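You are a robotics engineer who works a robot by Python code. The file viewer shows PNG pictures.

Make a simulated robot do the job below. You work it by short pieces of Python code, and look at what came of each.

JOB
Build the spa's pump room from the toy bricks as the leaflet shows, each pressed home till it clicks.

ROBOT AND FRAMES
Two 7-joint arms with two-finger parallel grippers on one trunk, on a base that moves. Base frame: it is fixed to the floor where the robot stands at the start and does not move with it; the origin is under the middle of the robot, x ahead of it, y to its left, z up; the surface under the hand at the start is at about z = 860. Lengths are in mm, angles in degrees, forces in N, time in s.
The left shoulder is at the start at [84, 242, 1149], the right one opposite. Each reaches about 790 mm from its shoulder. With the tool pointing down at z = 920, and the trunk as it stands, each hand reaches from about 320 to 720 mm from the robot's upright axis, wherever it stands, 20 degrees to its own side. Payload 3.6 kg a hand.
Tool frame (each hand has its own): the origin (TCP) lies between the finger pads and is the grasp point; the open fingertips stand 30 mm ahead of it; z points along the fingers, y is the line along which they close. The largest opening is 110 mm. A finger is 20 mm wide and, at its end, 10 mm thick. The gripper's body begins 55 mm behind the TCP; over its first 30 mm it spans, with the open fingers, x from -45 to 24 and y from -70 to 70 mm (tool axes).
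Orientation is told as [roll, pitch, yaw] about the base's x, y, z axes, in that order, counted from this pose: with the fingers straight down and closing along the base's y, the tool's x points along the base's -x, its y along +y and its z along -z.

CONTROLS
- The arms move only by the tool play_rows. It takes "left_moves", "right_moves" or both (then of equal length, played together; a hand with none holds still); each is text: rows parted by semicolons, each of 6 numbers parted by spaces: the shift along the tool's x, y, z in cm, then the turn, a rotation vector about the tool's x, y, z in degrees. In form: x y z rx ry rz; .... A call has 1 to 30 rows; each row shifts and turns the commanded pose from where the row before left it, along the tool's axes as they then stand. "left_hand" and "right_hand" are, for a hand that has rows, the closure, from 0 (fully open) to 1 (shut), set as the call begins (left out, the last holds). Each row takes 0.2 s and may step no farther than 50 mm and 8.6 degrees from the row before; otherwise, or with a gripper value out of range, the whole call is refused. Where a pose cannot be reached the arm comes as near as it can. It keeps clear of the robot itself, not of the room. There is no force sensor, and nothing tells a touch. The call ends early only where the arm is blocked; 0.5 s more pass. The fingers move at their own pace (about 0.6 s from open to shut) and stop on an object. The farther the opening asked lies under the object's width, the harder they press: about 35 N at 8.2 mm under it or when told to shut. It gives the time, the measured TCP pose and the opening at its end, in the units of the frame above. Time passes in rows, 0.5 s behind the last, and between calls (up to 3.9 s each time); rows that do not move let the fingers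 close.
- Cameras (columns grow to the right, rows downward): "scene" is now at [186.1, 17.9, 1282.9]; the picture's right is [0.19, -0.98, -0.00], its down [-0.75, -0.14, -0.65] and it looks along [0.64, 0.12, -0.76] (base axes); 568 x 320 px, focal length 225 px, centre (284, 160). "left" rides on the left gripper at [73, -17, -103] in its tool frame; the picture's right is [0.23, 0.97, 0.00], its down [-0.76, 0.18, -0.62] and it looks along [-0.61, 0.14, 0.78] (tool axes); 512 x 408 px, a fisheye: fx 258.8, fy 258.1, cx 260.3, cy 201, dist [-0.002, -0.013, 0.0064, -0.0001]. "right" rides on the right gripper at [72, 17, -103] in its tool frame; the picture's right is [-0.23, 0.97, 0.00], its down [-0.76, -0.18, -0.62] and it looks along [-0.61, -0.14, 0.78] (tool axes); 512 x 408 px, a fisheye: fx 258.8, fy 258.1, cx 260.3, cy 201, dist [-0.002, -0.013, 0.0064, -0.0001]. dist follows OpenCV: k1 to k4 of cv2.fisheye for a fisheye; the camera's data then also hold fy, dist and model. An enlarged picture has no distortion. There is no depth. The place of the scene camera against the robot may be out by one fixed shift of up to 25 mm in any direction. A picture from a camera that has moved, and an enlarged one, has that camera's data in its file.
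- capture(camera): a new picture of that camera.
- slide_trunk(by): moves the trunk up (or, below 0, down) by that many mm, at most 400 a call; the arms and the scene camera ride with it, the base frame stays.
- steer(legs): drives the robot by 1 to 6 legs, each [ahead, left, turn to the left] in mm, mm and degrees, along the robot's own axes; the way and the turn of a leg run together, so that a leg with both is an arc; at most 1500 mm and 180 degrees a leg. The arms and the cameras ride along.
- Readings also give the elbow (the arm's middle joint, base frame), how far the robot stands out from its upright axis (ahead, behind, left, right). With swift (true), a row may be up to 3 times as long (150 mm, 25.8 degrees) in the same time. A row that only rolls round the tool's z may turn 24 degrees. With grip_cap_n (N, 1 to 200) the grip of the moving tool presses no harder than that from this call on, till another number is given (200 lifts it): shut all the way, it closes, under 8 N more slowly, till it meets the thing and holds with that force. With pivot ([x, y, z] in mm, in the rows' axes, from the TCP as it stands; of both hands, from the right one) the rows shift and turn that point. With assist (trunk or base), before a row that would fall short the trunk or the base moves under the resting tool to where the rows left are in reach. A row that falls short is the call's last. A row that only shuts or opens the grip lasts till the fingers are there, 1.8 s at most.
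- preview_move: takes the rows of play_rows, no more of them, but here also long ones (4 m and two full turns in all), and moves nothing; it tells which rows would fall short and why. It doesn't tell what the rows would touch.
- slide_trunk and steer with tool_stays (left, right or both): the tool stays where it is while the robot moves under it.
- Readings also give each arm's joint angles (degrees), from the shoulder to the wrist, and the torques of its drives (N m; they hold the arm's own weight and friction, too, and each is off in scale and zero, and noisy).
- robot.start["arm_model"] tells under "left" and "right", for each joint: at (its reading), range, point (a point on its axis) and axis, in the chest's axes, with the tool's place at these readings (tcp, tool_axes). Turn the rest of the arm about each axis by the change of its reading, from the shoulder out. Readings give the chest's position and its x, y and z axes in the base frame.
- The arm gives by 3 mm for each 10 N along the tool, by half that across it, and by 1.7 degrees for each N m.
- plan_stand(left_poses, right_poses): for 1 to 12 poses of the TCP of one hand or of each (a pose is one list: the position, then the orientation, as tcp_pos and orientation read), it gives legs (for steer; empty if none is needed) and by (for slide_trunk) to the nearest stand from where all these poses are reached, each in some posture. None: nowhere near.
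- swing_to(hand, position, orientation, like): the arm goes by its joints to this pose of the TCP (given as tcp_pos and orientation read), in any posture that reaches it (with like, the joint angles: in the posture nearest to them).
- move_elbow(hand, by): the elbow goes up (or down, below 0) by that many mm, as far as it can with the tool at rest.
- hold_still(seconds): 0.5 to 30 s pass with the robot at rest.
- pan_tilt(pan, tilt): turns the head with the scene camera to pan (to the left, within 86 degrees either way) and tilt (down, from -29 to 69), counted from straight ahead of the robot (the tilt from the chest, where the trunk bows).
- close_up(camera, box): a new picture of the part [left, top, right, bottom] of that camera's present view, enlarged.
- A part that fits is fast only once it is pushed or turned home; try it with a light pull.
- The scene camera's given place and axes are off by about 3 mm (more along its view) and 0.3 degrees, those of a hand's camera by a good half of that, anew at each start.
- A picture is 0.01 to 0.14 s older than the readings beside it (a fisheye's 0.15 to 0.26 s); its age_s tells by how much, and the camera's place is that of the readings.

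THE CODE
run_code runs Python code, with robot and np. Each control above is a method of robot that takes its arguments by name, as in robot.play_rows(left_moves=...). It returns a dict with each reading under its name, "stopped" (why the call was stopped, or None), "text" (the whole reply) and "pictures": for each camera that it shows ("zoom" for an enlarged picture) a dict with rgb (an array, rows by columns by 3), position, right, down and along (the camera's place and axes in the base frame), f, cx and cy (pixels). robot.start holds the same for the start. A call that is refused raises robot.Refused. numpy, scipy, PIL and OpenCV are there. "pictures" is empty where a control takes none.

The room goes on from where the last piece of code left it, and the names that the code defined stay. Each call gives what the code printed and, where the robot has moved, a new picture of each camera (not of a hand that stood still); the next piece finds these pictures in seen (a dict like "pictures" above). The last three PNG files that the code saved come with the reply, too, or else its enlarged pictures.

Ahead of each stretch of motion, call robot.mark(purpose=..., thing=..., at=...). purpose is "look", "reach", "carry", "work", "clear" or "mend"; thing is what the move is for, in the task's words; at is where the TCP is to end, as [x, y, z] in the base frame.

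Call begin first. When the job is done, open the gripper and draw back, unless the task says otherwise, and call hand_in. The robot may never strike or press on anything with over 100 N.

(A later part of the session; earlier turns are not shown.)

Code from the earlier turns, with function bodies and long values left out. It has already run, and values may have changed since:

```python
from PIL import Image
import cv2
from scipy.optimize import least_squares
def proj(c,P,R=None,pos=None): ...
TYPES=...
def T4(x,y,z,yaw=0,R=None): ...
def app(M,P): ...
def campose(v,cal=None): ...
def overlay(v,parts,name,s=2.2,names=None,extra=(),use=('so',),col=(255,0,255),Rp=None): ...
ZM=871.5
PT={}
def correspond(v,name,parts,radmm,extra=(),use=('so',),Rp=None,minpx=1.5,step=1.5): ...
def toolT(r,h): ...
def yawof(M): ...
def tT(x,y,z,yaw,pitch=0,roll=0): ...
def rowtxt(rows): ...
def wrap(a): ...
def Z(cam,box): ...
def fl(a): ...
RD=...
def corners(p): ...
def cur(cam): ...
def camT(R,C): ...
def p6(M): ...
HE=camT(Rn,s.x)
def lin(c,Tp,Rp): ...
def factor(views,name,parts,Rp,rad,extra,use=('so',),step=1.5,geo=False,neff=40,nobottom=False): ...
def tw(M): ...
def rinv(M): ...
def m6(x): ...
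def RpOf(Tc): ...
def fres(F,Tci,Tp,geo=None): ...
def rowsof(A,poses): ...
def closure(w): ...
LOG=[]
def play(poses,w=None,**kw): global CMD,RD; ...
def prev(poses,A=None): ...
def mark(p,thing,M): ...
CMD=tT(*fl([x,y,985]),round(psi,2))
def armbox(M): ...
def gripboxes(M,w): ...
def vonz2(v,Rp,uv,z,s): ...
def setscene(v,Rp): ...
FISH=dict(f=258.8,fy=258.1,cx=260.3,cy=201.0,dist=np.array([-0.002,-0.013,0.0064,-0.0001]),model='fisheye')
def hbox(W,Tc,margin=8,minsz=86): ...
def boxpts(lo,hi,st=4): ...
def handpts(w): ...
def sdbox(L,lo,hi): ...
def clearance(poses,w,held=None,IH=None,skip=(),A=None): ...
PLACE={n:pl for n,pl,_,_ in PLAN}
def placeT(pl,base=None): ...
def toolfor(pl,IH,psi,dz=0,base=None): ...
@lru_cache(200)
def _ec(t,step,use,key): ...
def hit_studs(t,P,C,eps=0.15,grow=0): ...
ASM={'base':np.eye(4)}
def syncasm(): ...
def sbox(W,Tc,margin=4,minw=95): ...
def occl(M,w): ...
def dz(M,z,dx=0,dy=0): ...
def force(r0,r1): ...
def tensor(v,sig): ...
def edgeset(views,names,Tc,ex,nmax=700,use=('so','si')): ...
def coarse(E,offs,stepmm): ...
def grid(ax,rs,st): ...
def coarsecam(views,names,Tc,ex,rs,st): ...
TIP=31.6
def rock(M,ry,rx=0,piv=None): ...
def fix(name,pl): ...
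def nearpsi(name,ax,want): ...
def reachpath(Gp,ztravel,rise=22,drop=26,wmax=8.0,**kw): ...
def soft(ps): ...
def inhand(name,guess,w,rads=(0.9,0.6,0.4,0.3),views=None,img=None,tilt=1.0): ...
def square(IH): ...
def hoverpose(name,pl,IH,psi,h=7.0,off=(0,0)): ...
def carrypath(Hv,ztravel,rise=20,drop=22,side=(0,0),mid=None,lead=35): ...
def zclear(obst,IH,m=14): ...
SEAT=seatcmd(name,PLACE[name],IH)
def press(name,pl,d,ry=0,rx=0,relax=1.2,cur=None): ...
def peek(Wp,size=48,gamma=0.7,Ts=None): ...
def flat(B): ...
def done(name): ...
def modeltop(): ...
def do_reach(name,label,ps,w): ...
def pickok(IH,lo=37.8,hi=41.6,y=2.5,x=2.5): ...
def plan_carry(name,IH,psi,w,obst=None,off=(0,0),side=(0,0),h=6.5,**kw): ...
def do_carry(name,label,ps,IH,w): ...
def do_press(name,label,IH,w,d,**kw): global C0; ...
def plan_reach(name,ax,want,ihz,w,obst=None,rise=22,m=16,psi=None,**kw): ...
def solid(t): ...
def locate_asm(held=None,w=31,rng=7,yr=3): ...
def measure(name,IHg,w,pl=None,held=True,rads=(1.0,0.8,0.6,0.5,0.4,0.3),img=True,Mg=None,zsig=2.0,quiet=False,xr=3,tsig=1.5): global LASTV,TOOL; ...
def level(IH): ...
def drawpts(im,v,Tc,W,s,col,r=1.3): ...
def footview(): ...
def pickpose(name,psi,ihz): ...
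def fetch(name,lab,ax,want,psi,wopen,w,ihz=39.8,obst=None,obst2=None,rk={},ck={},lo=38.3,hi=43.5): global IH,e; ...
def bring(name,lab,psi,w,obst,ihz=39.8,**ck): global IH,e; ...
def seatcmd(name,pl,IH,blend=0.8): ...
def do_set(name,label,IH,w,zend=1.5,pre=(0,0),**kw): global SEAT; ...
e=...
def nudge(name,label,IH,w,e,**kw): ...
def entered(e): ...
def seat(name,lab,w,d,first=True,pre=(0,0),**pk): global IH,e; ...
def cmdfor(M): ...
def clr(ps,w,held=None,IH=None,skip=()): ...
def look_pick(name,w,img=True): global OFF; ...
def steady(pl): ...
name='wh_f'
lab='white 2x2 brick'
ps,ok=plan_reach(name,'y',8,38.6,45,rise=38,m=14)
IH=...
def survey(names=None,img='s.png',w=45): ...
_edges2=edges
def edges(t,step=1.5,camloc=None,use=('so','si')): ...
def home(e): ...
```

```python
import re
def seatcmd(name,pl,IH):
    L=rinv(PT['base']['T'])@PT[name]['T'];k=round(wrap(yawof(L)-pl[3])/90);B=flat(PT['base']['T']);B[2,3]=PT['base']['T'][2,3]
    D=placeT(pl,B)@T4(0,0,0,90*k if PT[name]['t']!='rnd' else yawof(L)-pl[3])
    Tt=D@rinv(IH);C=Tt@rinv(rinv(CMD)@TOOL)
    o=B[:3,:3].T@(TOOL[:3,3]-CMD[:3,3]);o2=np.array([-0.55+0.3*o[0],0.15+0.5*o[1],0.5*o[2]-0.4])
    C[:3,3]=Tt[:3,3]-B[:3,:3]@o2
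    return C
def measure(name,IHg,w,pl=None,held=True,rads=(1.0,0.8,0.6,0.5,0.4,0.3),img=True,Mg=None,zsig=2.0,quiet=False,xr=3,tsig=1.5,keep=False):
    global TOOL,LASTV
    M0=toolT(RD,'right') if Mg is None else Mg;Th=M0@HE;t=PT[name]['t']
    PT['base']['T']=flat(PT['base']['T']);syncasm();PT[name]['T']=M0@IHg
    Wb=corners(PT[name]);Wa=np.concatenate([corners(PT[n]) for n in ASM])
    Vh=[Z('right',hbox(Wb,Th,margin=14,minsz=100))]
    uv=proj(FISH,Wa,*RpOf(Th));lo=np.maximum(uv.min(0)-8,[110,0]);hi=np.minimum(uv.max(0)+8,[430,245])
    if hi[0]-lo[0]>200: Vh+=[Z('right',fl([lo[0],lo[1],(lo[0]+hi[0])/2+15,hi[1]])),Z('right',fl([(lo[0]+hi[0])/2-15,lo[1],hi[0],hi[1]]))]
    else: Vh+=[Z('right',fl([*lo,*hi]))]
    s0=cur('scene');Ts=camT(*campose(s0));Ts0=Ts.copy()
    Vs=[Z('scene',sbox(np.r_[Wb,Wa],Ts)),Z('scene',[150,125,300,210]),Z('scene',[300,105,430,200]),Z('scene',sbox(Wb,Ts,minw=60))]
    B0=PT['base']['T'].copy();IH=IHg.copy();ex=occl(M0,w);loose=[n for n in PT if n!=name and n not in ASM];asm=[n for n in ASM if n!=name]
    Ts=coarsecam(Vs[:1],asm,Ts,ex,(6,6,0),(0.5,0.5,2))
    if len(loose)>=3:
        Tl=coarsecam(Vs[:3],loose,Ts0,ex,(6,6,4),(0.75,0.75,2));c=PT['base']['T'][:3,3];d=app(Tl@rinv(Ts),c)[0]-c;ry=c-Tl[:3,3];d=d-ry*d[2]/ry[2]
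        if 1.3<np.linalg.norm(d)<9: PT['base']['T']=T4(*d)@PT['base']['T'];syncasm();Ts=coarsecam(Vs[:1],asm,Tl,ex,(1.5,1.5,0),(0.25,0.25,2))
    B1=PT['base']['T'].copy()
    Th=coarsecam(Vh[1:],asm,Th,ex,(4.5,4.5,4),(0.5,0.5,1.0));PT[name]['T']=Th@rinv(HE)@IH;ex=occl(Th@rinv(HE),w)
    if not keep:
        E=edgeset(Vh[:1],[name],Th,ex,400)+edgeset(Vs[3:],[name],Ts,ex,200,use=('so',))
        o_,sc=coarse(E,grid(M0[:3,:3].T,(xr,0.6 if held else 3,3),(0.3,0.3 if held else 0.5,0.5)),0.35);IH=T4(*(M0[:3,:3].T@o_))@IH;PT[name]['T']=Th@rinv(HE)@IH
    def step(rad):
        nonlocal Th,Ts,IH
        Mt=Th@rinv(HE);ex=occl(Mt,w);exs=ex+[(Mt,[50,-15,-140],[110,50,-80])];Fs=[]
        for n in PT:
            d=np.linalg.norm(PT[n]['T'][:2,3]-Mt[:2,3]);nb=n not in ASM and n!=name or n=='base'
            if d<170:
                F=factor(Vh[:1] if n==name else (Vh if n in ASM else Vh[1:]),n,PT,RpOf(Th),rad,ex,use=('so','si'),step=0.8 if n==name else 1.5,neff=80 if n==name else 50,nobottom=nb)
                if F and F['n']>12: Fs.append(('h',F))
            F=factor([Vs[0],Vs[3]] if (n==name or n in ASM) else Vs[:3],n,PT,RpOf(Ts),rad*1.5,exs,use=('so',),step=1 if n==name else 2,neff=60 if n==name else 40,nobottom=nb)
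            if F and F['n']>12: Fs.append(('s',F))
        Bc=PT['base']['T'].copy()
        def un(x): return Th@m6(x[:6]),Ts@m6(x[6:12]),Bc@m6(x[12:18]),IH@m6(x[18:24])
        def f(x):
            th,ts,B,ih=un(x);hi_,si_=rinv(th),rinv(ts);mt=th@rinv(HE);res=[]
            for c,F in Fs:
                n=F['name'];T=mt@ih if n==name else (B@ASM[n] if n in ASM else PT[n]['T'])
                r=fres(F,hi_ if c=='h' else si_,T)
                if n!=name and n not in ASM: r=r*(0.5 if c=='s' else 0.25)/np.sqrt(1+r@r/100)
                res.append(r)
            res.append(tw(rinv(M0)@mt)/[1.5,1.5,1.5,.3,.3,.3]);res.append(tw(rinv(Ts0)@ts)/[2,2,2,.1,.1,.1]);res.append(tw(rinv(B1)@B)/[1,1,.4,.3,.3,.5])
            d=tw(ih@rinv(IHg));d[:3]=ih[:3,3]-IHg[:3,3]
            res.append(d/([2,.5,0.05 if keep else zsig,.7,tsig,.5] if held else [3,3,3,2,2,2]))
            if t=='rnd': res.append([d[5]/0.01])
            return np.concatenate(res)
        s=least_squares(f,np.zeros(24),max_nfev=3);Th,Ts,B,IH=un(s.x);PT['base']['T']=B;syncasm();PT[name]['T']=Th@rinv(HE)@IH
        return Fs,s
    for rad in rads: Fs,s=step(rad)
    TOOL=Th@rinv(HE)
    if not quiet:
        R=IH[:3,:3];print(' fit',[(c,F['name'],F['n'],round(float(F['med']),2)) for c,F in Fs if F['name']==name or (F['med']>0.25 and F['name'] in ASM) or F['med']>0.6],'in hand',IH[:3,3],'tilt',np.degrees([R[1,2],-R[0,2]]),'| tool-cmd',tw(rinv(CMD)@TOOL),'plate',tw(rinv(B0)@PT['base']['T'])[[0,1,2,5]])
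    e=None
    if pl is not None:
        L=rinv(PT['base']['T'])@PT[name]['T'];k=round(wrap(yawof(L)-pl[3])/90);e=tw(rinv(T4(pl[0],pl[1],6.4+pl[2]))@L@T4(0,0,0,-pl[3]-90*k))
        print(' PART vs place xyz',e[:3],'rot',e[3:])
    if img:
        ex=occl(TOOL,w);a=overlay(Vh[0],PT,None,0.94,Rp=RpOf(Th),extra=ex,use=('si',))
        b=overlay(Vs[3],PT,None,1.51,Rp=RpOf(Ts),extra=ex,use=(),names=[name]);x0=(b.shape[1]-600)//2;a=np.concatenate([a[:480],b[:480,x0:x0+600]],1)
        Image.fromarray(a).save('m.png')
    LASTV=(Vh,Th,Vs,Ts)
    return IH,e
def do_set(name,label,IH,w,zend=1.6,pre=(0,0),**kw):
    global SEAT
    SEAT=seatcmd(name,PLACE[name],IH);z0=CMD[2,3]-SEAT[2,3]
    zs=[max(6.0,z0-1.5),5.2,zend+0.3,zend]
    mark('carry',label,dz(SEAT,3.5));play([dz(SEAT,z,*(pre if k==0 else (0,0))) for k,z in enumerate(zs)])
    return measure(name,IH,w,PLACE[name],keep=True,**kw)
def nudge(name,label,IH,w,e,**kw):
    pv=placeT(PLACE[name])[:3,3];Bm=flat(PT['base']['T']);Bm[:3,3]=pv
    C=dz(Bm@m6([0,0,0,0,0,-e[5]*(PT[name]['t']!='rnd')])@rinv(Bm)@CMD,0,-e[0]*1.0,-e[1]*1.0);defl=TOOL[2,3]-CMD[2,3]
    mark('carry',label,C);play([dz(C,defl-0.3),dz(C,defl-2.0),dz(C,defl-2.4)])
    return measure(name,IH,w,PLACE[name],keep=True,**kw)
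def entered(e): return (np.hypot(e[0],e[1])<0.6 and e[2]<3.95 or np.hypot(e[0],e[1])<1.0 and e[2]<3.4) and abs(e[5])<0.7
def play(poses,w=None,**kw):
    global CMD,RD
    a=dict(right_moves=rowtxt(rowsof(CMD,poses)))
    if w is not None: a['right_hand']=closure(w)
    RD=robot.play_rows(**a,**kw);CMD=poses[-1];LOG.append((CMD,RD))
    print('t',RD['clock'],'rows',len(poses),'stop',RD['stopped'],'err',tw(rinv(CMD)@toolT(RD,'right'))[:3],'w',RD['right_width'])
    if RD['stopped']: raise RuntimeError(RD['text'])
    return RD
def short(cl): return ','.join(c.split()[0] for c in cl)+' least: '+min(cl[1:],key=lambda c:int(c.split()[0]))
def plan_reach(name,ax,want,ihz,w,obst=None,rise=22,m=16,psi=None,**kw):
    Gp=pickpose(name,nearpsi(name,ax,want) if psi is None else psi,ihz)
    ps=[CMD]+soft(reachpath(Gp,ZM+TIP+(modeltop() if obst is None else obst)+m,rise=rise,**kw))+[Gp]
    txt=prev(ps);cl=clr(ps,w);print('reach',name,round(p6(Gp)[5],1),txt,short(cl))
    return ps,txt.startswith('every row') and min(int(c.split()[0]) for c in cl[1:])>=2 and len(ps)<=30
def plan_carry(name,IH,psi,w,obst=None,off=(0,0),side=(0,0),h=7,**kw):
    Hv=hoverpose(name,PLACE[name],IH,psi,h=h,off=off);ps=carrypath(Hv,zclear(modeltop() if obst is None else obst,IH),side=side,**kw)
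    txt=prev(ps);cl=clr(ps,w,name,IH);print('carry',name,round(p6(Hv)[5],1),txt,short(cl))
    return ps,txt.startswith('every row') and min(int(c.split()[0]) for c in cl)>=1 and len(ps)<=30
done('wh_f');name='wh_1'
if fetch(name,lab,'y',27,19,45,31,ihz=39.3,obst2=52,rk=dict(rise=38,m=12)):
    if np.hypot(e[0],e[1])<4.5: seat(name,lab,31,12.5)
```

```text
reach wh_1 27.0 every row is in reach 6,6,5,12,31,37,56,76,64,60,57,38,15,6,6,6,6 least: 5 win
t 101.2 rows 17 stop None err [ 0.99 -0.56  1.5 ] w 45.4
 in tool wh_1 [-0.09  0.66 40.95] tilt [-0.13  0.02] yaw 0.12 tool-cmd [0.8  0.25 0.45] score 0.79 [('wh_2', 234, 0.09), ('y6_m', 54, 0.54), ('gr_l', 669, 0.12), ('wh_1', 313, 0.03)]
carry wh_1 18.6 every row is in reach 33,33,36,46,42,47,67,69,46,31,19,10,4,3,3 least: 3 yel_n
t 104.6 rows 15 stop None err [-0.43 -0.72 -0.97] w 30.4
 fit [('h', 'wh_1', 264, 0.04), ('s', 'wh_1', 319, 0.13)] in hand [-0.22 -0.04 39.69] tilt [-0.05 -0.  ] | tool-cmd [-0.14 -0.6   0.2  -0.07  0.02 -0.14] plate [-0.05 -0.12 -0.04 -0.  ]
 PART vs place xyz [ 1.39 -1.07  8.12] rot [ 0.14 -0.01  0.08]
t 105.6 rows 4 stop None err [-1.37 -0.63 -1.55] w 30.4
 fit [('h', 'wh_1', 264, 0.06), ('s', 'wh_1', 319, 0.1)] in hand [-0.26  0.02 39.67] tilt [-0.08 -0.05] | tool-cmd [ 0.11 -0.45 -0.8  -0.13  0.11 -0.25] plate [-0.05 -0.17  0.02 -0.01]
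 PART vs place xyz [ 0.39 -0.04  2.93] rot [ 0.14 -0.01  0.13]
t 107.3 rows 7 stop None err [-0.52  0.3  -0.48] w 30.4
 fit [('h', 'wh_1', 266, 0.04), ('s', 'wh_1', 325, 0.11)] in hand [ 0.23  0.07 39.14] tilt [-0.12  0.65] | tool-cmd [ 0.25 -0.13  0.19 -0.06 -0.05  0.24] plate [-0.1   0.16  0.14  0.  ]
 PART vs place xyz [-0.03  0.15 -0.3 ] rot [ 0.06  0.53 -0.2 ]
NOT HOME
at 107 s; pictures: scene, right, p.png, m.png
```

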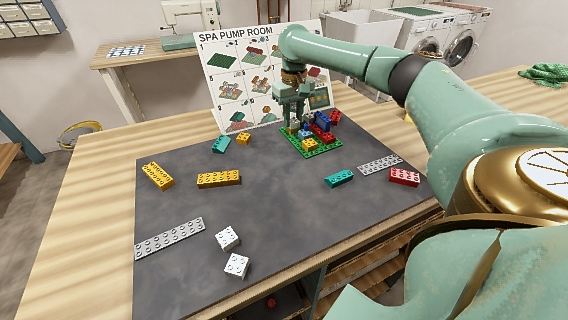

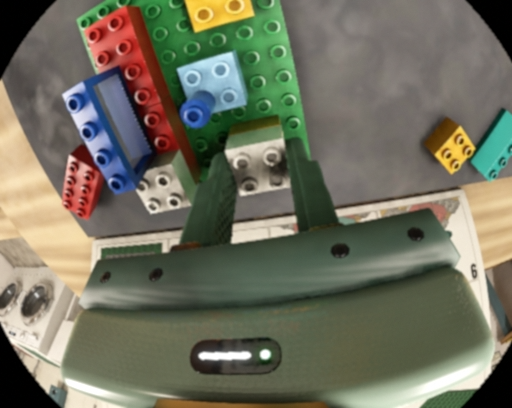

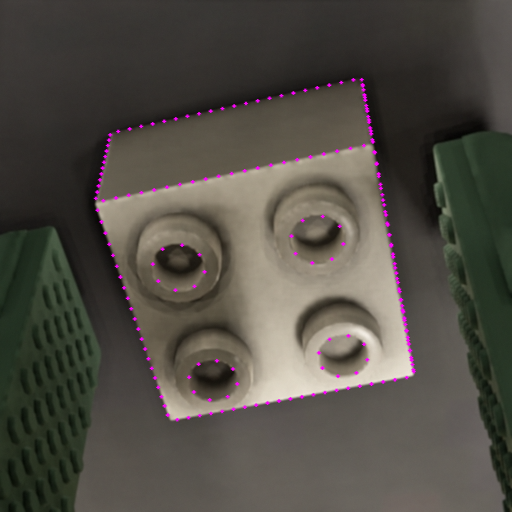

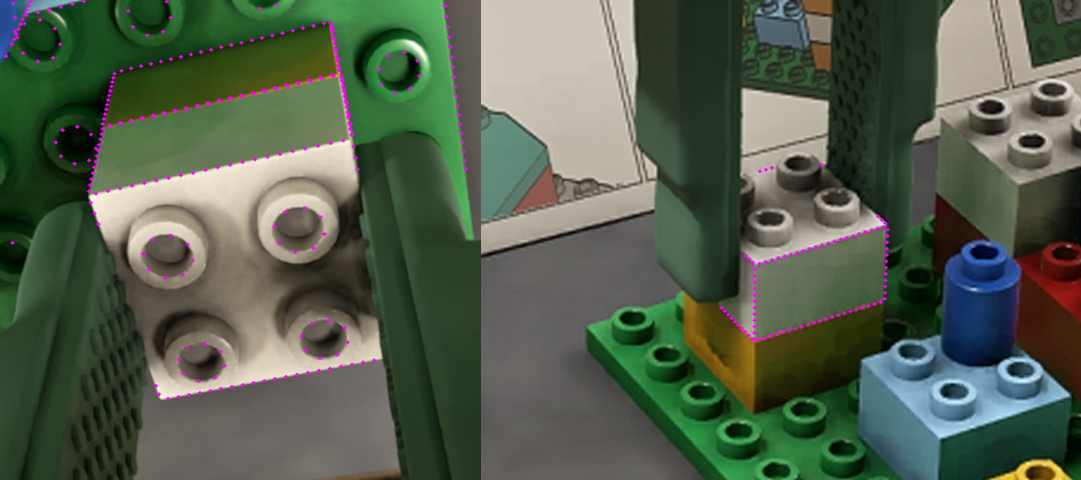

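```python
def home(e):
    nx,ny,_=TYPES[PT[name]['t']];hx,hy=(nx*8,ny*8) if PLACE[name][3]%180==0 else (ny*8,nx*8)
    top=e[2]+abs(np.radians(e[3]))*hy+abs(np.radians(e[4]))*hx;print(' highest corner',round(top,2));return top<0.45 and e[2]>-0.8
done('wh_1');name='wh_2'
if fetch(name,lab,'y',29,19,45,31,ihz=39.3,obst=52,obst2=36,ck=dict(off=(-2,0),side=(-14,0),drop=20)):
    if abs(e[0]+2)<3 and abs(e[1])<3: seat(name,lab,31,12.5,pre=(-0.6,0))
```

```text
reach wh_2 29.4 every row is in reach 6,5,9,20,44,66,58,54,63,45,38,17,6,6,6,6 least: 5 wh_1
t 110.9 rows 16 stop None err [-0.25 -0.96  1.  ] w 45.2
 in tool wh_2 [ 0.09 -0.49 41.95] tilt [ 0.1 -0.1] yaw 0.18 tool-cmd [ 0.74  1.43 -0.55] score 0.83 [('wh_3', 255, 0.09), ('gr_l', 236, 0.15), ('wh_2', 314, 0.04)]
carry wh_2 18.6 every row is in reach 19,19,22,45,80,82,76,55,42,34,28,13,5,3,2,2 least: 2 win
t 114.5 rows 16 stop None err [ 0.07 -0.04 -0.27] w 30.4
 fit [('h', 'wh_1', 17, 0.35), ('h', 'wh_2', 264, 0.06), ('s', 'wh_2', 305, 0.14)] in hand [ 0.   -0.02 41.15] tilt [-0.02 -0.27] | tool-cmd [ 1.87  0.53 -0.24 -0.01 -0.12  0.06] plate [ 0.23  0.64 -0.02 -0.05]
 PART vs place xyz [-2.81 -0.78  7.5 ] rot [ 0.05 -0.42  0.06]
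t 115.6 rows 4 stop None err [ 0.47 -0.84 -2.98] w 30.4
 fit [('h', 'wh_1', 15, 0.34), ('h', 'wh_2', 268, 0.06), ('s', 'wh_2', 308, 0.07)] in hand [ 0.1   0.   41.05] tilt [-0.14 -0.07] | tool-cmd [ 2.21  0.37 -2.3  -0.13 -0.06  0.12] plate [-0.4   0.25  0.28 -0.02]
 PART vs place xyz [-0.89 -0.21  3.82] rot [0.28 0.07 0.05]
t 116.4 rows 3 stop None err [ 1.19  0.06 -2.67] w 30.4
 fit [('h', 'wh_1', 15, 0.35), ('h', 'wh_2', 269, 0.05), ('s', 'wh_2', 307, 0.07)] in hand [ 0.16  0.04 40.98] tilt [-0.18 -0.04] | tool-cmd [ 1.9  -0.11 -1.26 -0.25  0.11  0.02] plate [-0.05 -0.28  0.23  0.07]
 PART vs place xyz [ 0.14 -0.02  2.83] rot [0.45 0.31 0.07]
t 118.3 rows 7 stop None err [ 1.62  0.31 -0.93] w 30.4
 fit [('h', 'yel_n', 16, 0.27), ('h', 'wh_2', 268, 0.03), ('s', 'wh_2', 306, 0.1)] in hand [ 0.36  0.07 40.69] tilt [-0.17  0.1 ] | tool-cmd [ 1.85  0.06  0.09 -0.12 -0.03  0.01] plate [0.1  0.03 0.23 0.01]
 PART vs place xyz [-0.02  0.06 -0.27] rot [0.31 0.31 0.11]
 highest corner -0.1
HOME
at 118 s; pictures: scene, right, p.png, m.png
```

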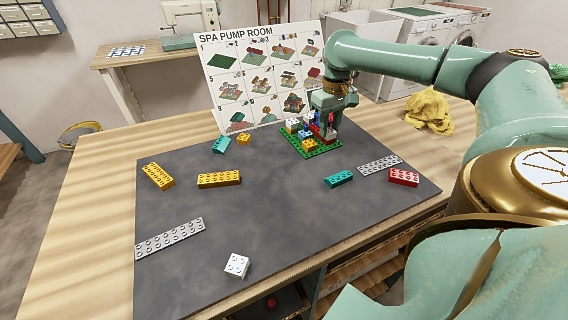

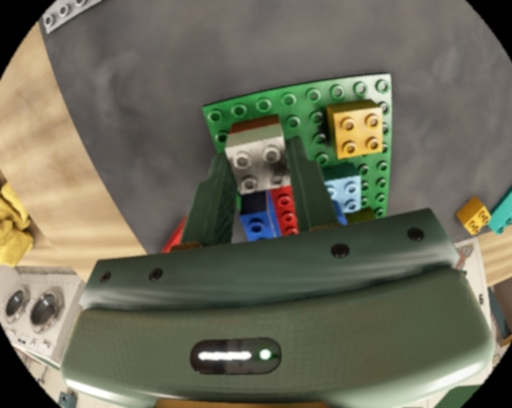

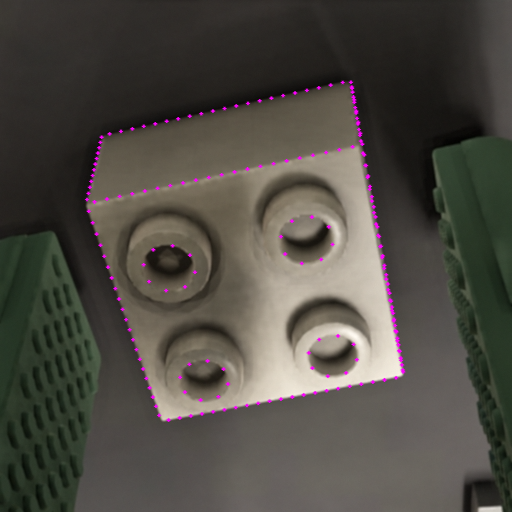

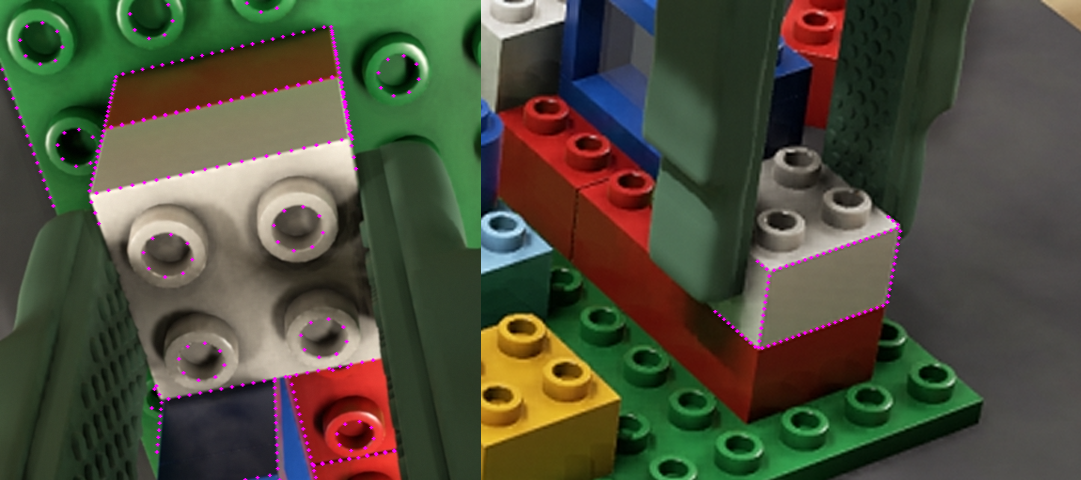

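```python
def seatcmd(name,pl,IH):
    L=rinv(PT['base']['T'])@PT[name]['T'];k=round(wrap(yawof(L)-pl[3])/90);B=flat(PT['base']['T']);B[2,3]=PT['base']['T'][2,3]
    D=placeT(pl,B)@T4(0,0,0,90*k if PT[name]['t']!='rnd' else yawof(L)-pl[3])
    Tt=D@rinv(IH);C=Tt@rinv(rinv(CMD)@TOOL)
    o=B[:3,:3].T@(TOOL[:3,3]-CMD[:3,3]);o2=np.array([-0.4+0.006*pl[0]+0.5*o[0],0.1+0.5*o[1],0.5*o[2]-0.3])
    C[:3,3]=Tt[:3,3]-B[:3,:3]@o2
    return C
done('wh_2');name='wh_3'
if fetch(name,lab,'y',64,19,45,31,ihz=39.0,obst=52,obst2=36,ck=dict(side=(-4,0))):
    if np.hypot(e[0],e[1])<4.5: seat(name,lab,31,12.5)
```

```text
reach wh_3 64.2 every row is in reach 6,6,10,20,38,54,59,71,97,64,45,37,16,6,6,6,6 least: 6 wh_2
t 122.2 rows 17 stop None err [ 1.07  2.47 -0.7 ] w 45.2
 in tool wh_3 [-1.07 -1.81 41.4 ] tilt [-0.01  0.23] yaw 0.27 tool-cmd [ 1.32  2.82 -0.29] score 0.66 [('wh_3', 310, 0.08)]
carry wh_3 18.6 every row is in reach 86,86,88,94,98,103,97,76,66,41,34,26,10,4,3,3 least: 3 yel_r
t 125.8 rows 16 stop None err [ 0.16  1.07 -1.6 ] w 30.2
 fit [('h', 'wh_1', 23, 0.32), ('h', 'wh_3', 262, 0.05), ('s', 'wh_3', 310, 0.15)] in hand [-0.31  0.02 39.56] tilt [-0.23  0.16] | tool-cmd [ 0.9   1.15 -0.77  0.2  -0.41 -0.09] plate [ 0.56 -0.33 -0.15  0.2 ]
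 PART vs place xyz [-0.65  0.87  9.52] rot [ 0.15 -0.14 -0.02]
t 126.7 rows 4 stop None err [ 0.07  0.77 -3.27] w 30.2
 fit [('h', 'wh_1', 20, 0.34), ('h', 'wh_3', 262, 0.05), ('s', 'wh_3', 201, 0.32)] in hand [-0.22 -0.05 39.53] tilt [0.05 0.31] | tool-cmd [ 0.44  1.18 -2.48  0.02 -0.56 -0.16] plate [ 0.07  0.2  -0.05 -0.01]
 PART vs place xyz [0.67 0.33 3.98] rot [-0.07  0.04 -0.12]
t 127.5 rows 3 stop None err [-0.7   1.07 -3.1 ] w 30.2
 fit [('h', 'wh_3', 262, 0.03), ('s', 'wh_3', 308, 0.05)] in hand [-0.16  0.05 39.47] tilt [-0.19  0.42] | tool-cmd [ 0.03  0.97 -1.39 -0.29 -0.28  0.09] plate [-0.15  0.08  0.05 -0.08]
 PART vs place xyz [0.18 0.   2.78] rot [ 0.42  0.3  -0.03]
t 129.2 rows 7 stop None err [ 0.02  0.48 -0.29] w 30.2
 fit [('h', 'wh_3', 263, 0.04), ('s', 'wh_3', 310, 0.11)] in hand [ 0.13  0.13 39.  ] tilt [-0.15  0.6 ] | tool-cmd [ 0.06  1.27 -0.    0.04 -0.35  0.18] plate [ 0.02 -0.04 -0.04 -0.03]
 PART vs place xyz [-0.14  0.15  0.04] rot [0.07 0.37 0.04]
 highest corner 0.16
HOME
at 129 s; pictures: scene, right, p.png, m.png
```

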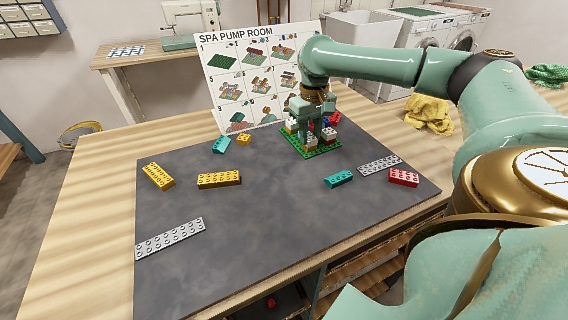

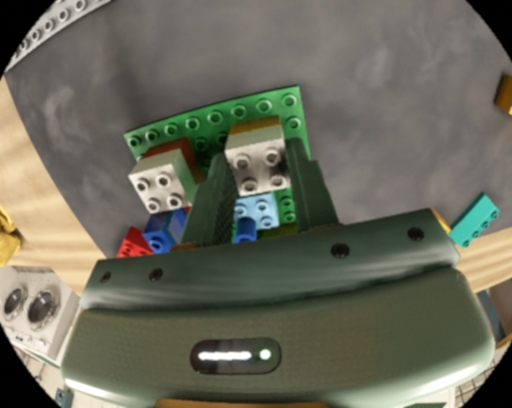

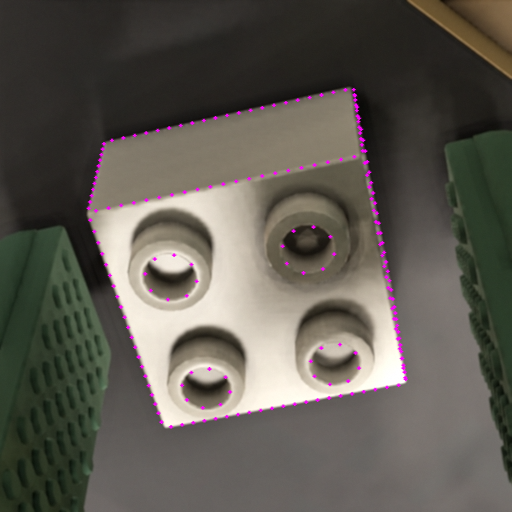

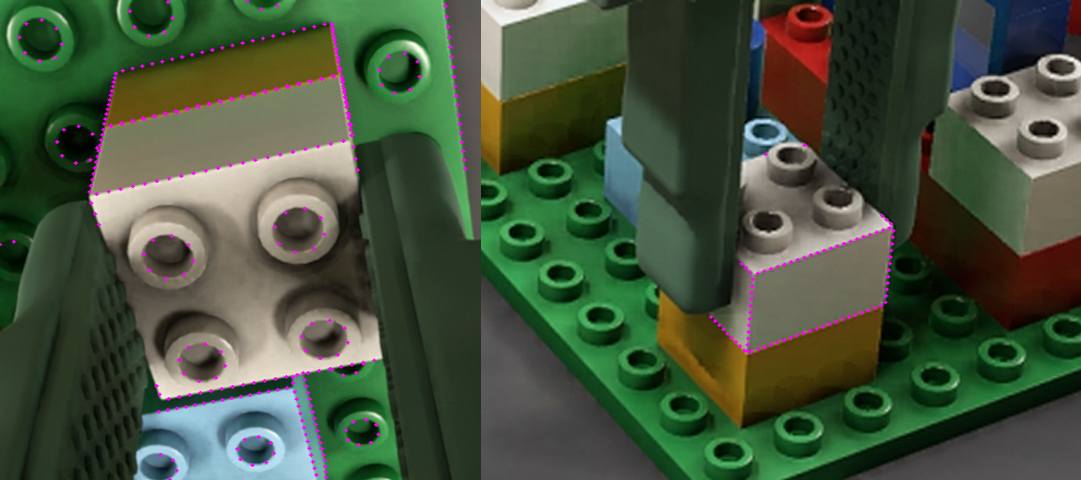

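```python
done('wh_3');name='y6_l';lab='yellow 2x6 brick'
fetch(name,lab,'y',40,109,46,31,ihz=37.3,obst=52,obst2=56,lo=35,hi=41.5,ck=dict(off=(2,0),side=(10,0),h=7.5))
```

```text
reach y6_l 40.0 every row is in reach 6,7,9,19,37,62,51,49,47,48,45,34,14,7,7,7,7 least: 7 wh_3
t 133.0 rows 17 stop None err [-0.24  1.82  0.  ] w 46.4
 in tool y6_l [ 0.14 -2.34 39.99] tilt [-0.03  0.  ] yaw -0.05 tool-cmd [ 0.39  3.29 -0.59] score 0.8 [('y6_m', 239, 0.05), ('teal_l', 452, 0.16), ('y6_l', 587, 0.06)]
carry y6_l 108.7 every row is in reach 58,58,57,54,50,53,52,53,55,56,34,34,23,13,4,2,2,2 least: 2 win
t 137.0 rows 18 stop None err [-0.11  0.02 -0.75] w 30.5
 fit [('h', 'y6_l', 503, 0.12), ('s', 'y6_l', 682, 0.11)] in hand [ 0.11 -0.11 38.54] tilt [-0.46  0.14] | tool-cmd [ 1.03  1.45 -1.28  0.28 -0.21  0.18] plate [-0.15 -0.11  0.1   0.01]
 PART vs place xyz [ 1.91 -1.53  9.67] rot [ 0.15  0.09 -0.16]
at 137 s; pictures: scene, right, p.png, m.png
```

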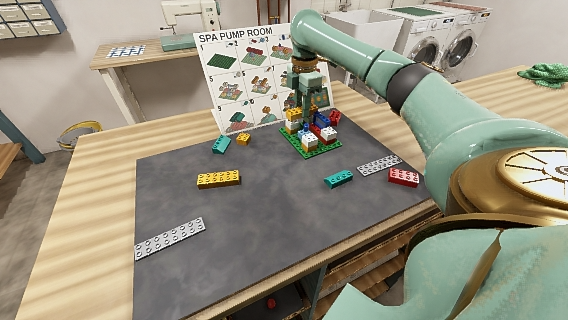

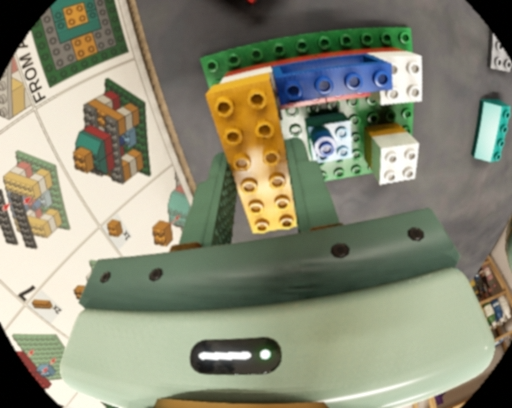

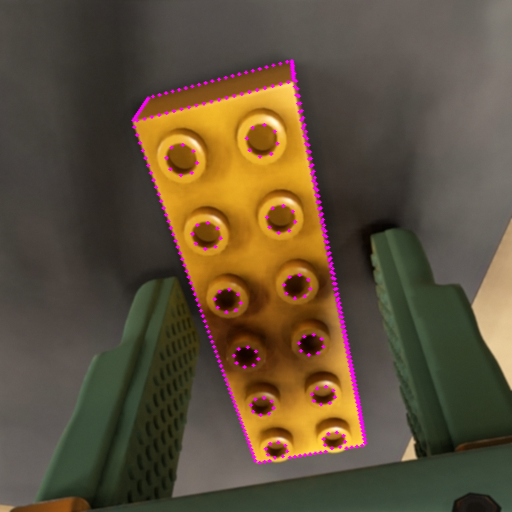

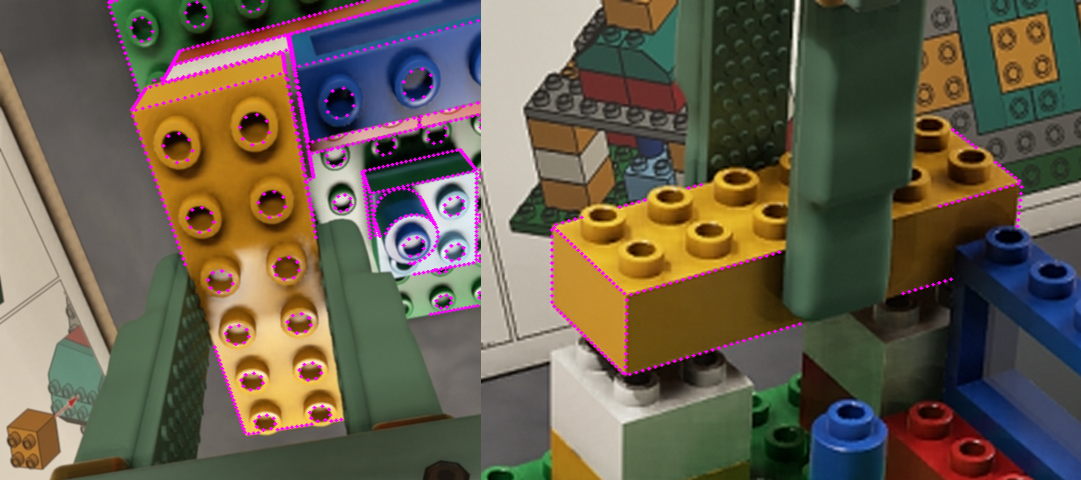

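```python
def entered(e):
    nx,ny,_=TYPES[PT[name]['t']];lat=np.hypot(e[0],e[1])+abs(np.radians(e[5]))*max(nx-1,ny-1)*4
    return lat<0.65 and e[2]<3.95 or lat<1.0 and e[2]<3.4
seat(name,lab,31,19,pre=(0.6,0))
```

```text
t 138.1 rows 4 stop None err [ 0.48  0.35 -2.  ] w 30.5
 fit [('s', 'wh_1', 174, 0.29), ('h', 'y6_l', 517, 0.07), ('s', 'y6_l', 631, 0.17)] in hand [ 0.32  0.07 38.42] tilt [-1.02 -0.26] | tool-cmd [ 0.2   1.56 -1.56  0.43 -0.48  0.39] plate [-0.76  0.05  0.17 -0.06]
 PART vs place xyz [-0.09  0.17  2.91] rot [ 0.7   0.35 -0.1 ]
t 140.2 rows 8 stop None err [-0.34 -0.67 -0.75] w 30.5
 fit [('s', 'wh_1', 174, 0.28), ('h', 'y6_l', 531, 0.06), ('s', 'y6_l', 638, 0.14)] in hand [ 0.55  0.16 37.13] tilt [-0.92  0.04] | tool-cmd [-0.49  0.07  0.88  0.29 -0.37  0.38] plate [1.05 0.43 0.36 0.07]
 PART vs place xyz [-0.05  0.07 -0.05] rot [ 0.3   0.12 -0.09]
 highest corner 0.23
HOME
at 140 s; pictures: scene, right, m.png
```

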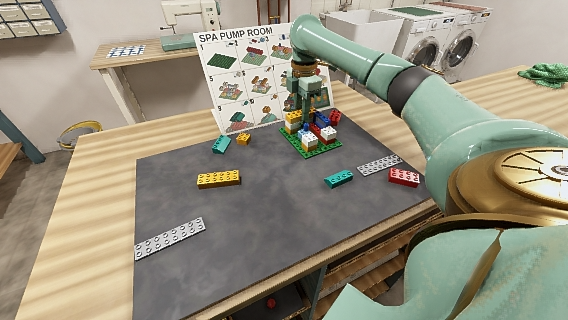

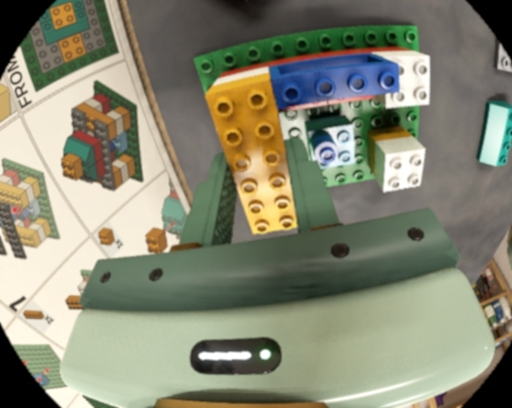

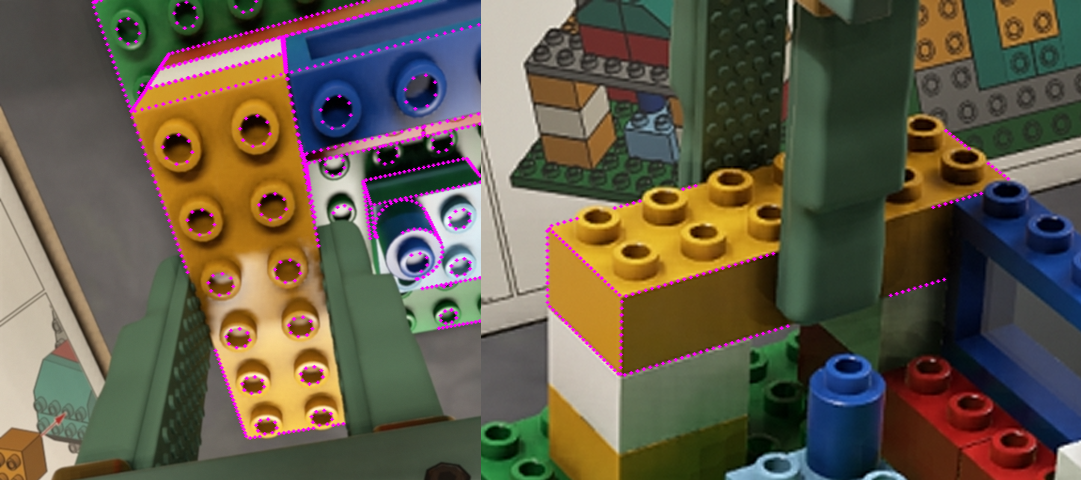

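```python
done('y6_l');name='y6_m'
ps,ok=plan_reach(name,'y',90,37.3,44,obst=68.5,m=12,rise=24)
if ok: IH=do_reach(name,lab,ps,44);_=survey(['wh_f','wh_1','wh_2','wh_3','y6_l','win'],w=44)
```

```text
reach y6_m 89.6 every row is in reach 3,5,9,18,27,59,70,60,57,36,13,6,6,6,6 least: 5 y6_l
t 143.5 rows 15 stop None err [ 0.79  1.28 -0.1 ] w 44.5
 in tool y6_m [-0.18 -0.68 39.92] tilt [0.24 0.08] yaw 0.26 tool-cmd [-0.31  1.97 -0.52] score 0.84 [('yel_f', 162, 0.13), ('gr_l', 318, 0.08), ('teal_l', 411, 0.15), ('y6_m', 645, 0.07)]
wh_f top 0.00(6) foot -0.14(80) | wh_1 top 0.83(180) foot -0.43(180) | wh_2 top 0.22(343) foot -0.14(90) | wh_3 top 0.28(221) foot -0.30(90) | y6_l top 0.06(283) foot 0.28(265) | win top -0.01(120) foot 0.23(127) |
at 144 s; pictures: scene, right, p.png, s.png
```

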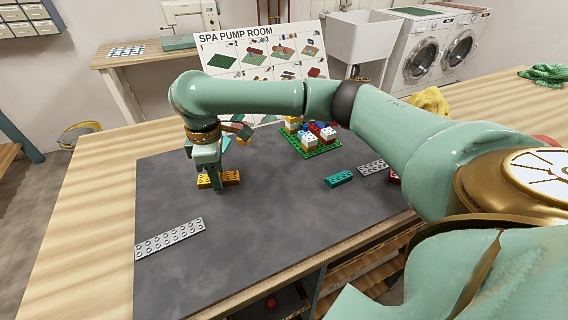

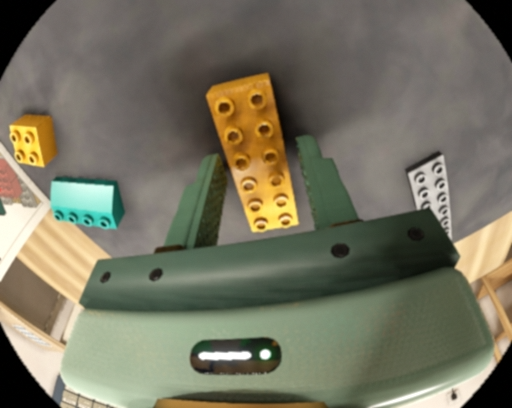

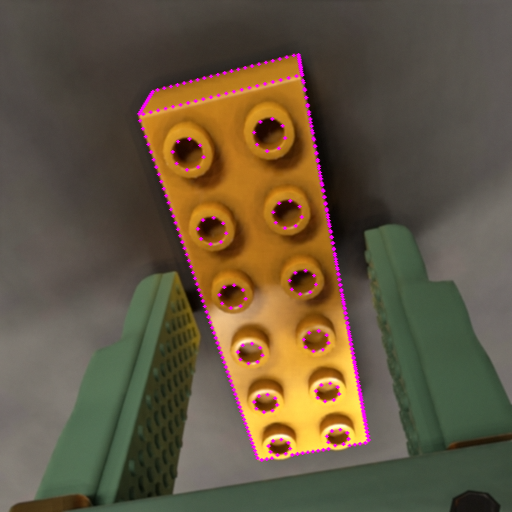

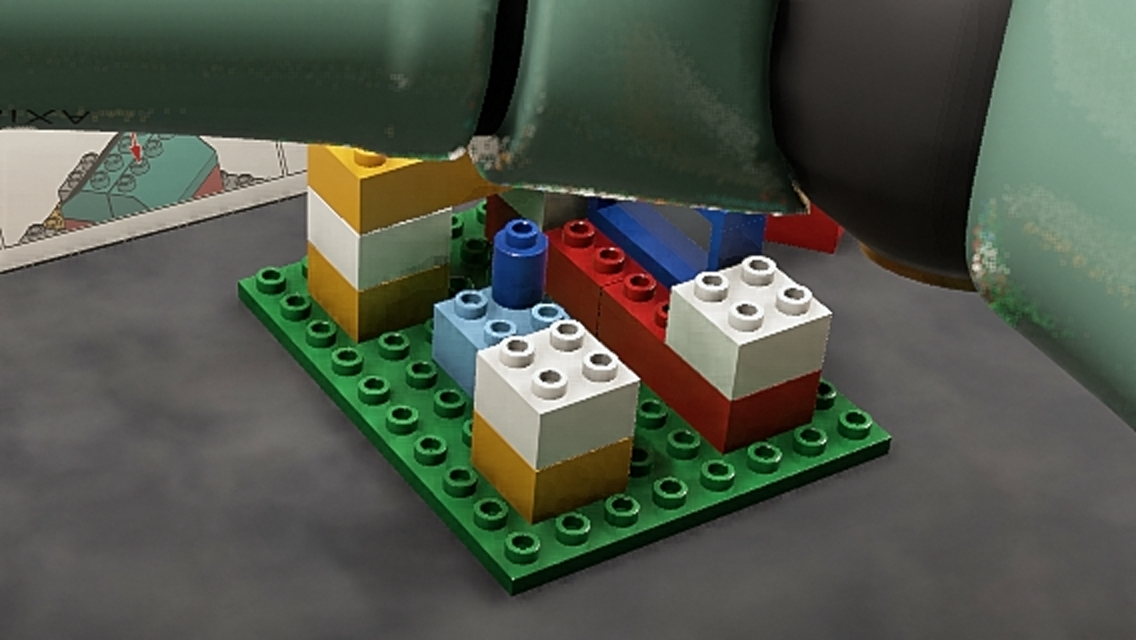

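```python
if pickok(IH,35,41.5) and bring(name,lab,109,31,52,ihz=38.2,off=(-2,0),side=(-14,0),h=7.5):
    if abs(e[0]+2)<3 and abs(e[1])<3: seat(name,lab,31,19,pre=(-0.6,0))
```

```text
carry y6_m 108.7 every row is in reach 75,77,82,88,91,66,35,30,28,17,5,3,2,2 least: 2 win
t 146.7 rows 14 stop None err [ 0.17 -0.83 -0.34] w 30.4
 fit [('s', 'wh_1', 124, 0.31), ('h', 'y6_m', 531, 0.11), ('s', 'y6_m', 685, 0.11)] in hand [ 0.27 -0.26 39.4 ] tilt [0.28 0.38] | tool-cmd [ 0.68  0.13 -0.11 -0.01 -0.17  0.06] plate [0.17 0.67 0.09 0.11]
 PART vs place xyz [-1.16 -2.4   7.87] rot [-0.1  -0.39 -0.17]
t 147.6 rows 4 stop None err [-0.22  0.33 -2.26] w 30.4
 fit [('s', 'wh_1', 135, 0.3), ('h', 'y6_m', 469, 0.1), ('s', 'y6_m', 706, 0.12)] in hand [ 0.45 -0.25 39.43] tilt [0.44 0.58] | tool-cmd [ 0.4   0.21 -1.49  0.05 -0.35  0.21] plate [0.05 0.03 0.04 0.07]
 PART vs place xyz [ 0.5  -0.24  3.33] rot [ 0.06 -0.26 -0.06]
t 149.5 rows 8 stop None err [-0.19  0.54 -0.19] w 30.4
 fit [('s', 'wh_1', 135, 0.3), ('s', 'wh_2', 106, 0.26), ('h', 'y6_m', 553, 0.11), ('s', 'y6_m', 694, 0.09)] in hand [ 0.7   0.15 37.77] tilt [-0.36  0.38] | tool-cmd [-0.21  0.33  1.13  0.36 -0.3   0.17] plate [-0.07  0.11  0.08 -0.01]
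 PART vs place xyz [ 0.2  -0.01 -0.05] rot [ 0.18  0.18 -0.03]
 highest corner 0.15
HOME
at 150 s; pictures: scene, right, m.png
```

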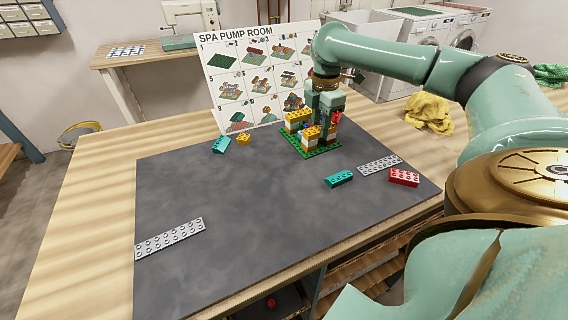

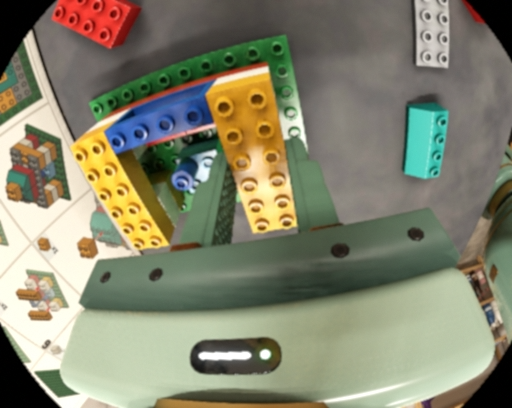

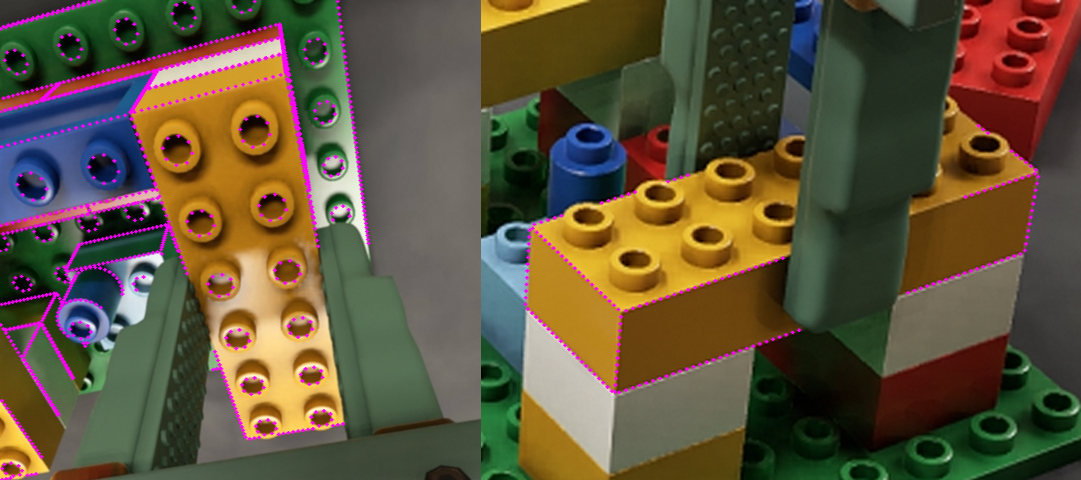

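```python
done('y6_m');name='gr_r';lab='grey 2x8 plate'
ps,ok=plan_reach(name,'y',105,31.2,43,obst=68.5,m=12,rise=24,drop=30)
if ok: IH=do_reach(name,lab,ps,43);_=survey(['wh_f','wh_1','wh_2','wh_3','y6_l','y6_m','win'],w=43)
```

```text
reach gr_r 105.0 every row is in reach 5,5,8,18,28,57,30,4,-1,-1,-1,-1 least: -1 red_n2
at 150 s; pictures: scene
```

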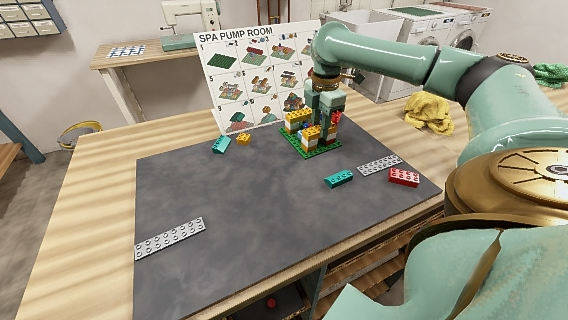

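```python
psi=nearpsi('gr_r','y',105);Mg=tT(*PT['gr_r']['T'][:2,3],ZM+32.3,psi)
print(app(rinv(Mg),corners(PT['red_n2']))[::2].round(1))
for dx in(0,-4,-8,-12,4,8):
    print(dx,[(dy,round(float(min(sdbox(app(rinv(PT['red_n2']['T'])@Mg@T4(dx,dy,0),np.r_[boxpts(np.array([-10,20,5.]),np.array([10,30.5,31.6]),1),boxpts(np.array([-10,-30.5,5.]),np.array([10,-20,31.6]),1)]),[-32,-16,0],[32,16,19.2]))),1)) for dy in(0,-1.5)])
```

```text
[[-20.1  52.1  32.3]
 [  2.2  29.2  32.3]
 [ 25.8  96.7  32.3]
 [ 48.1  73.8  32.3]]
0 [(0, -0.8), (-1.5, 0.3)]
-4 [(0, -0.9), (-1.5, 0.2)]
-8 [(0, -0.8), (-1.5, 0.3)]
-12 [(0, 2.1), (-1.5, 3.1)]
4 [(0, -0.7), (-1.5, 0.4)]
8 [(0, -0.6), (-1.5, 0.4)]
at 150 s; pictures: none, as the robot has not moved
```

```python
Gp=pickpose(name,psi,31.2)@T4(-17,0,0)
ps=[CMD]+soft(reachpath(Gp,ZM+TIP+68.5+12,rise=24,drop=34))+[Gp];cl=clr(ps,42);print(prev(ps),short(cl))
if min(int(c.split()[0]) for c in cl[1:])>=3:
    IH=do_reach(name,lab,ps,42);_=survey(['wh_f','wh_1','wh_2','wh_3','y6_l','y6_m','win'],w=42)
```

```text
every row is in reach 4,4,8,18,29,58,30,8,5,5,4,4 least: 4 y6_m
t 152.9 rows 12 stop None err [0.47 1.39 0.8 ] w 42.5
 in tool gr_r [15.91  0.   31.68] tilt [ 0.1  -0.17] yaw 0.33 tool-cmd [0.65 1.01 1.66] score 0.89 [('red_n2', 432, 0.07), ('gr_r', 750, 0.05)]
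wh_f top 0.82(46) foot -0.14(80) | wh_1 top 0.91(180) foot -0.34(180) | wh_2 top 1.10(90) foot -0.08(148) | wh_3 top 1.11(180) foot -0.08(180) | y6_l top 0.17(616) foot 0.33(318) | y6_m top 0.40(797) foot 0.52(362) | win top -0.04(408) foot 0.25(46) |
at 153 s; pictures: scene, right, p.png, s.png
```

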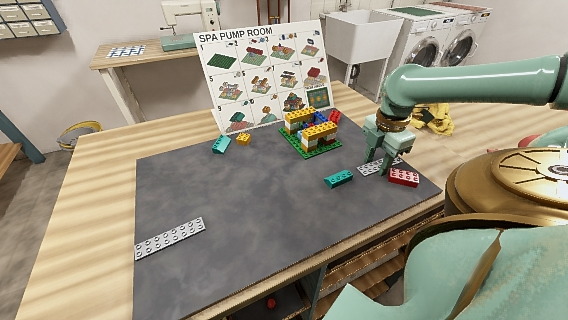

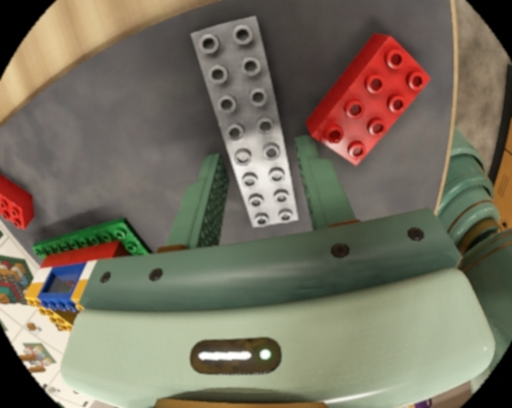

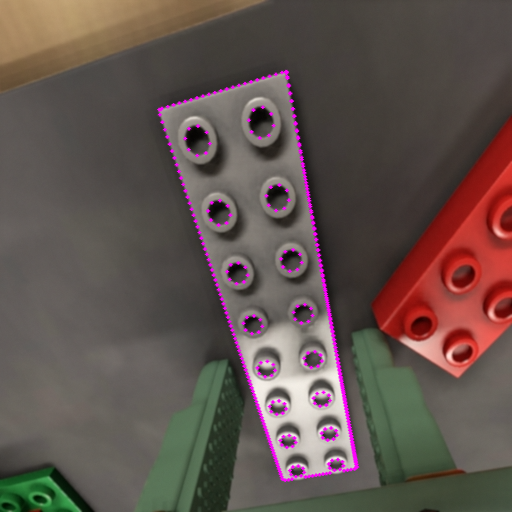

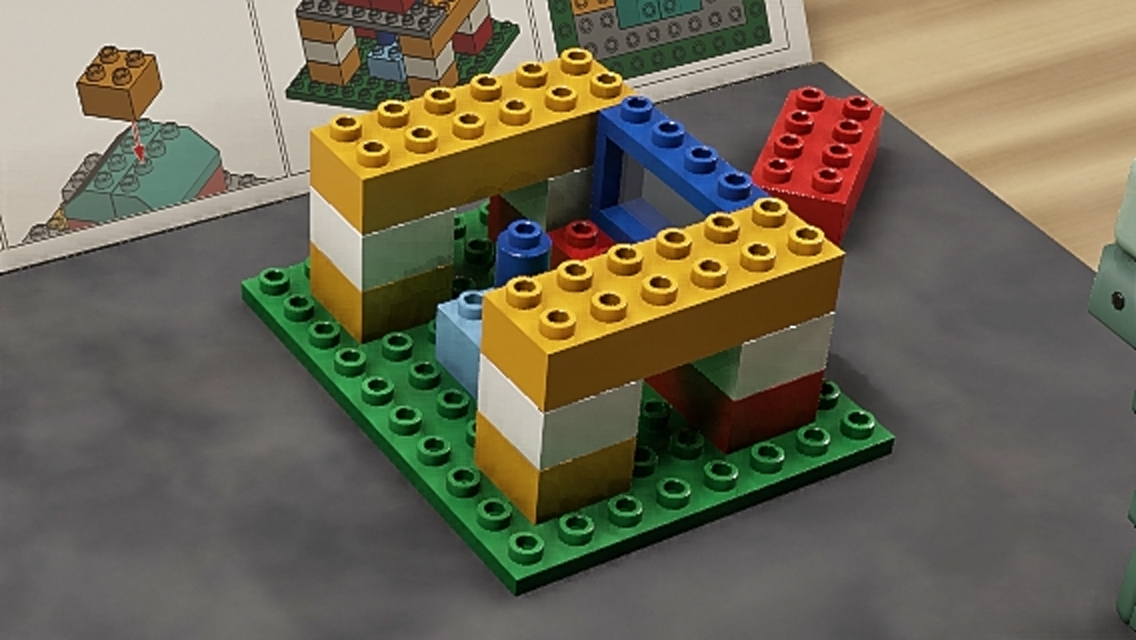

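```python
def bring(name,lab,psi,w,obst,ihz=39.8,**ck):
    global IH,e
    IH=square(IH);IH[2,3]=(IH[2,3]-1.2+ihz)/2
    ps,ok=plan_carry(name,IH,psi,w,obst,**ck)
    if not ok: print('carry not ok');return False
    IH,e=do_carry(name,lab,ps,IH,w);return True
bring(name,lab,19,31,68.5,ihz=33.0,h=7.5,rise=34,lead=25)
```

```text
carry gr_r 18.9 every row is in reach 7,9,16,42,62,48,32,23,23,25,27,30,32,28,11,5,3,3 least: 3 win
t 157.0 rows 18 stop None err [-0.79 -1.36 -0.66] w 30.5
 fit [('s', 'wh_1', 122, 0.33), ('s', 'wh_2', 57, 0.34), ('s', 'wh_3', 87, 0.33), ('h', 'gr_r', 652, 0.07), ('s', 'gr_r', 889, 0.1), ('s', 'rnd', 101, 0.25)] in hand [16.2   0.15 30.79] tilt [-0.49 -0.19] | tool-cmd [ 0.46  0.    0.74 -0.06  0.1   0.14] plate [-0.67  0.28  0.31  0.07]
 PART vs place xyz [ 0.75 -0.6   8.86] rot [ 0.5  -0.22 -0.24]
at 157 s; pictures: scene, right, m.png
```

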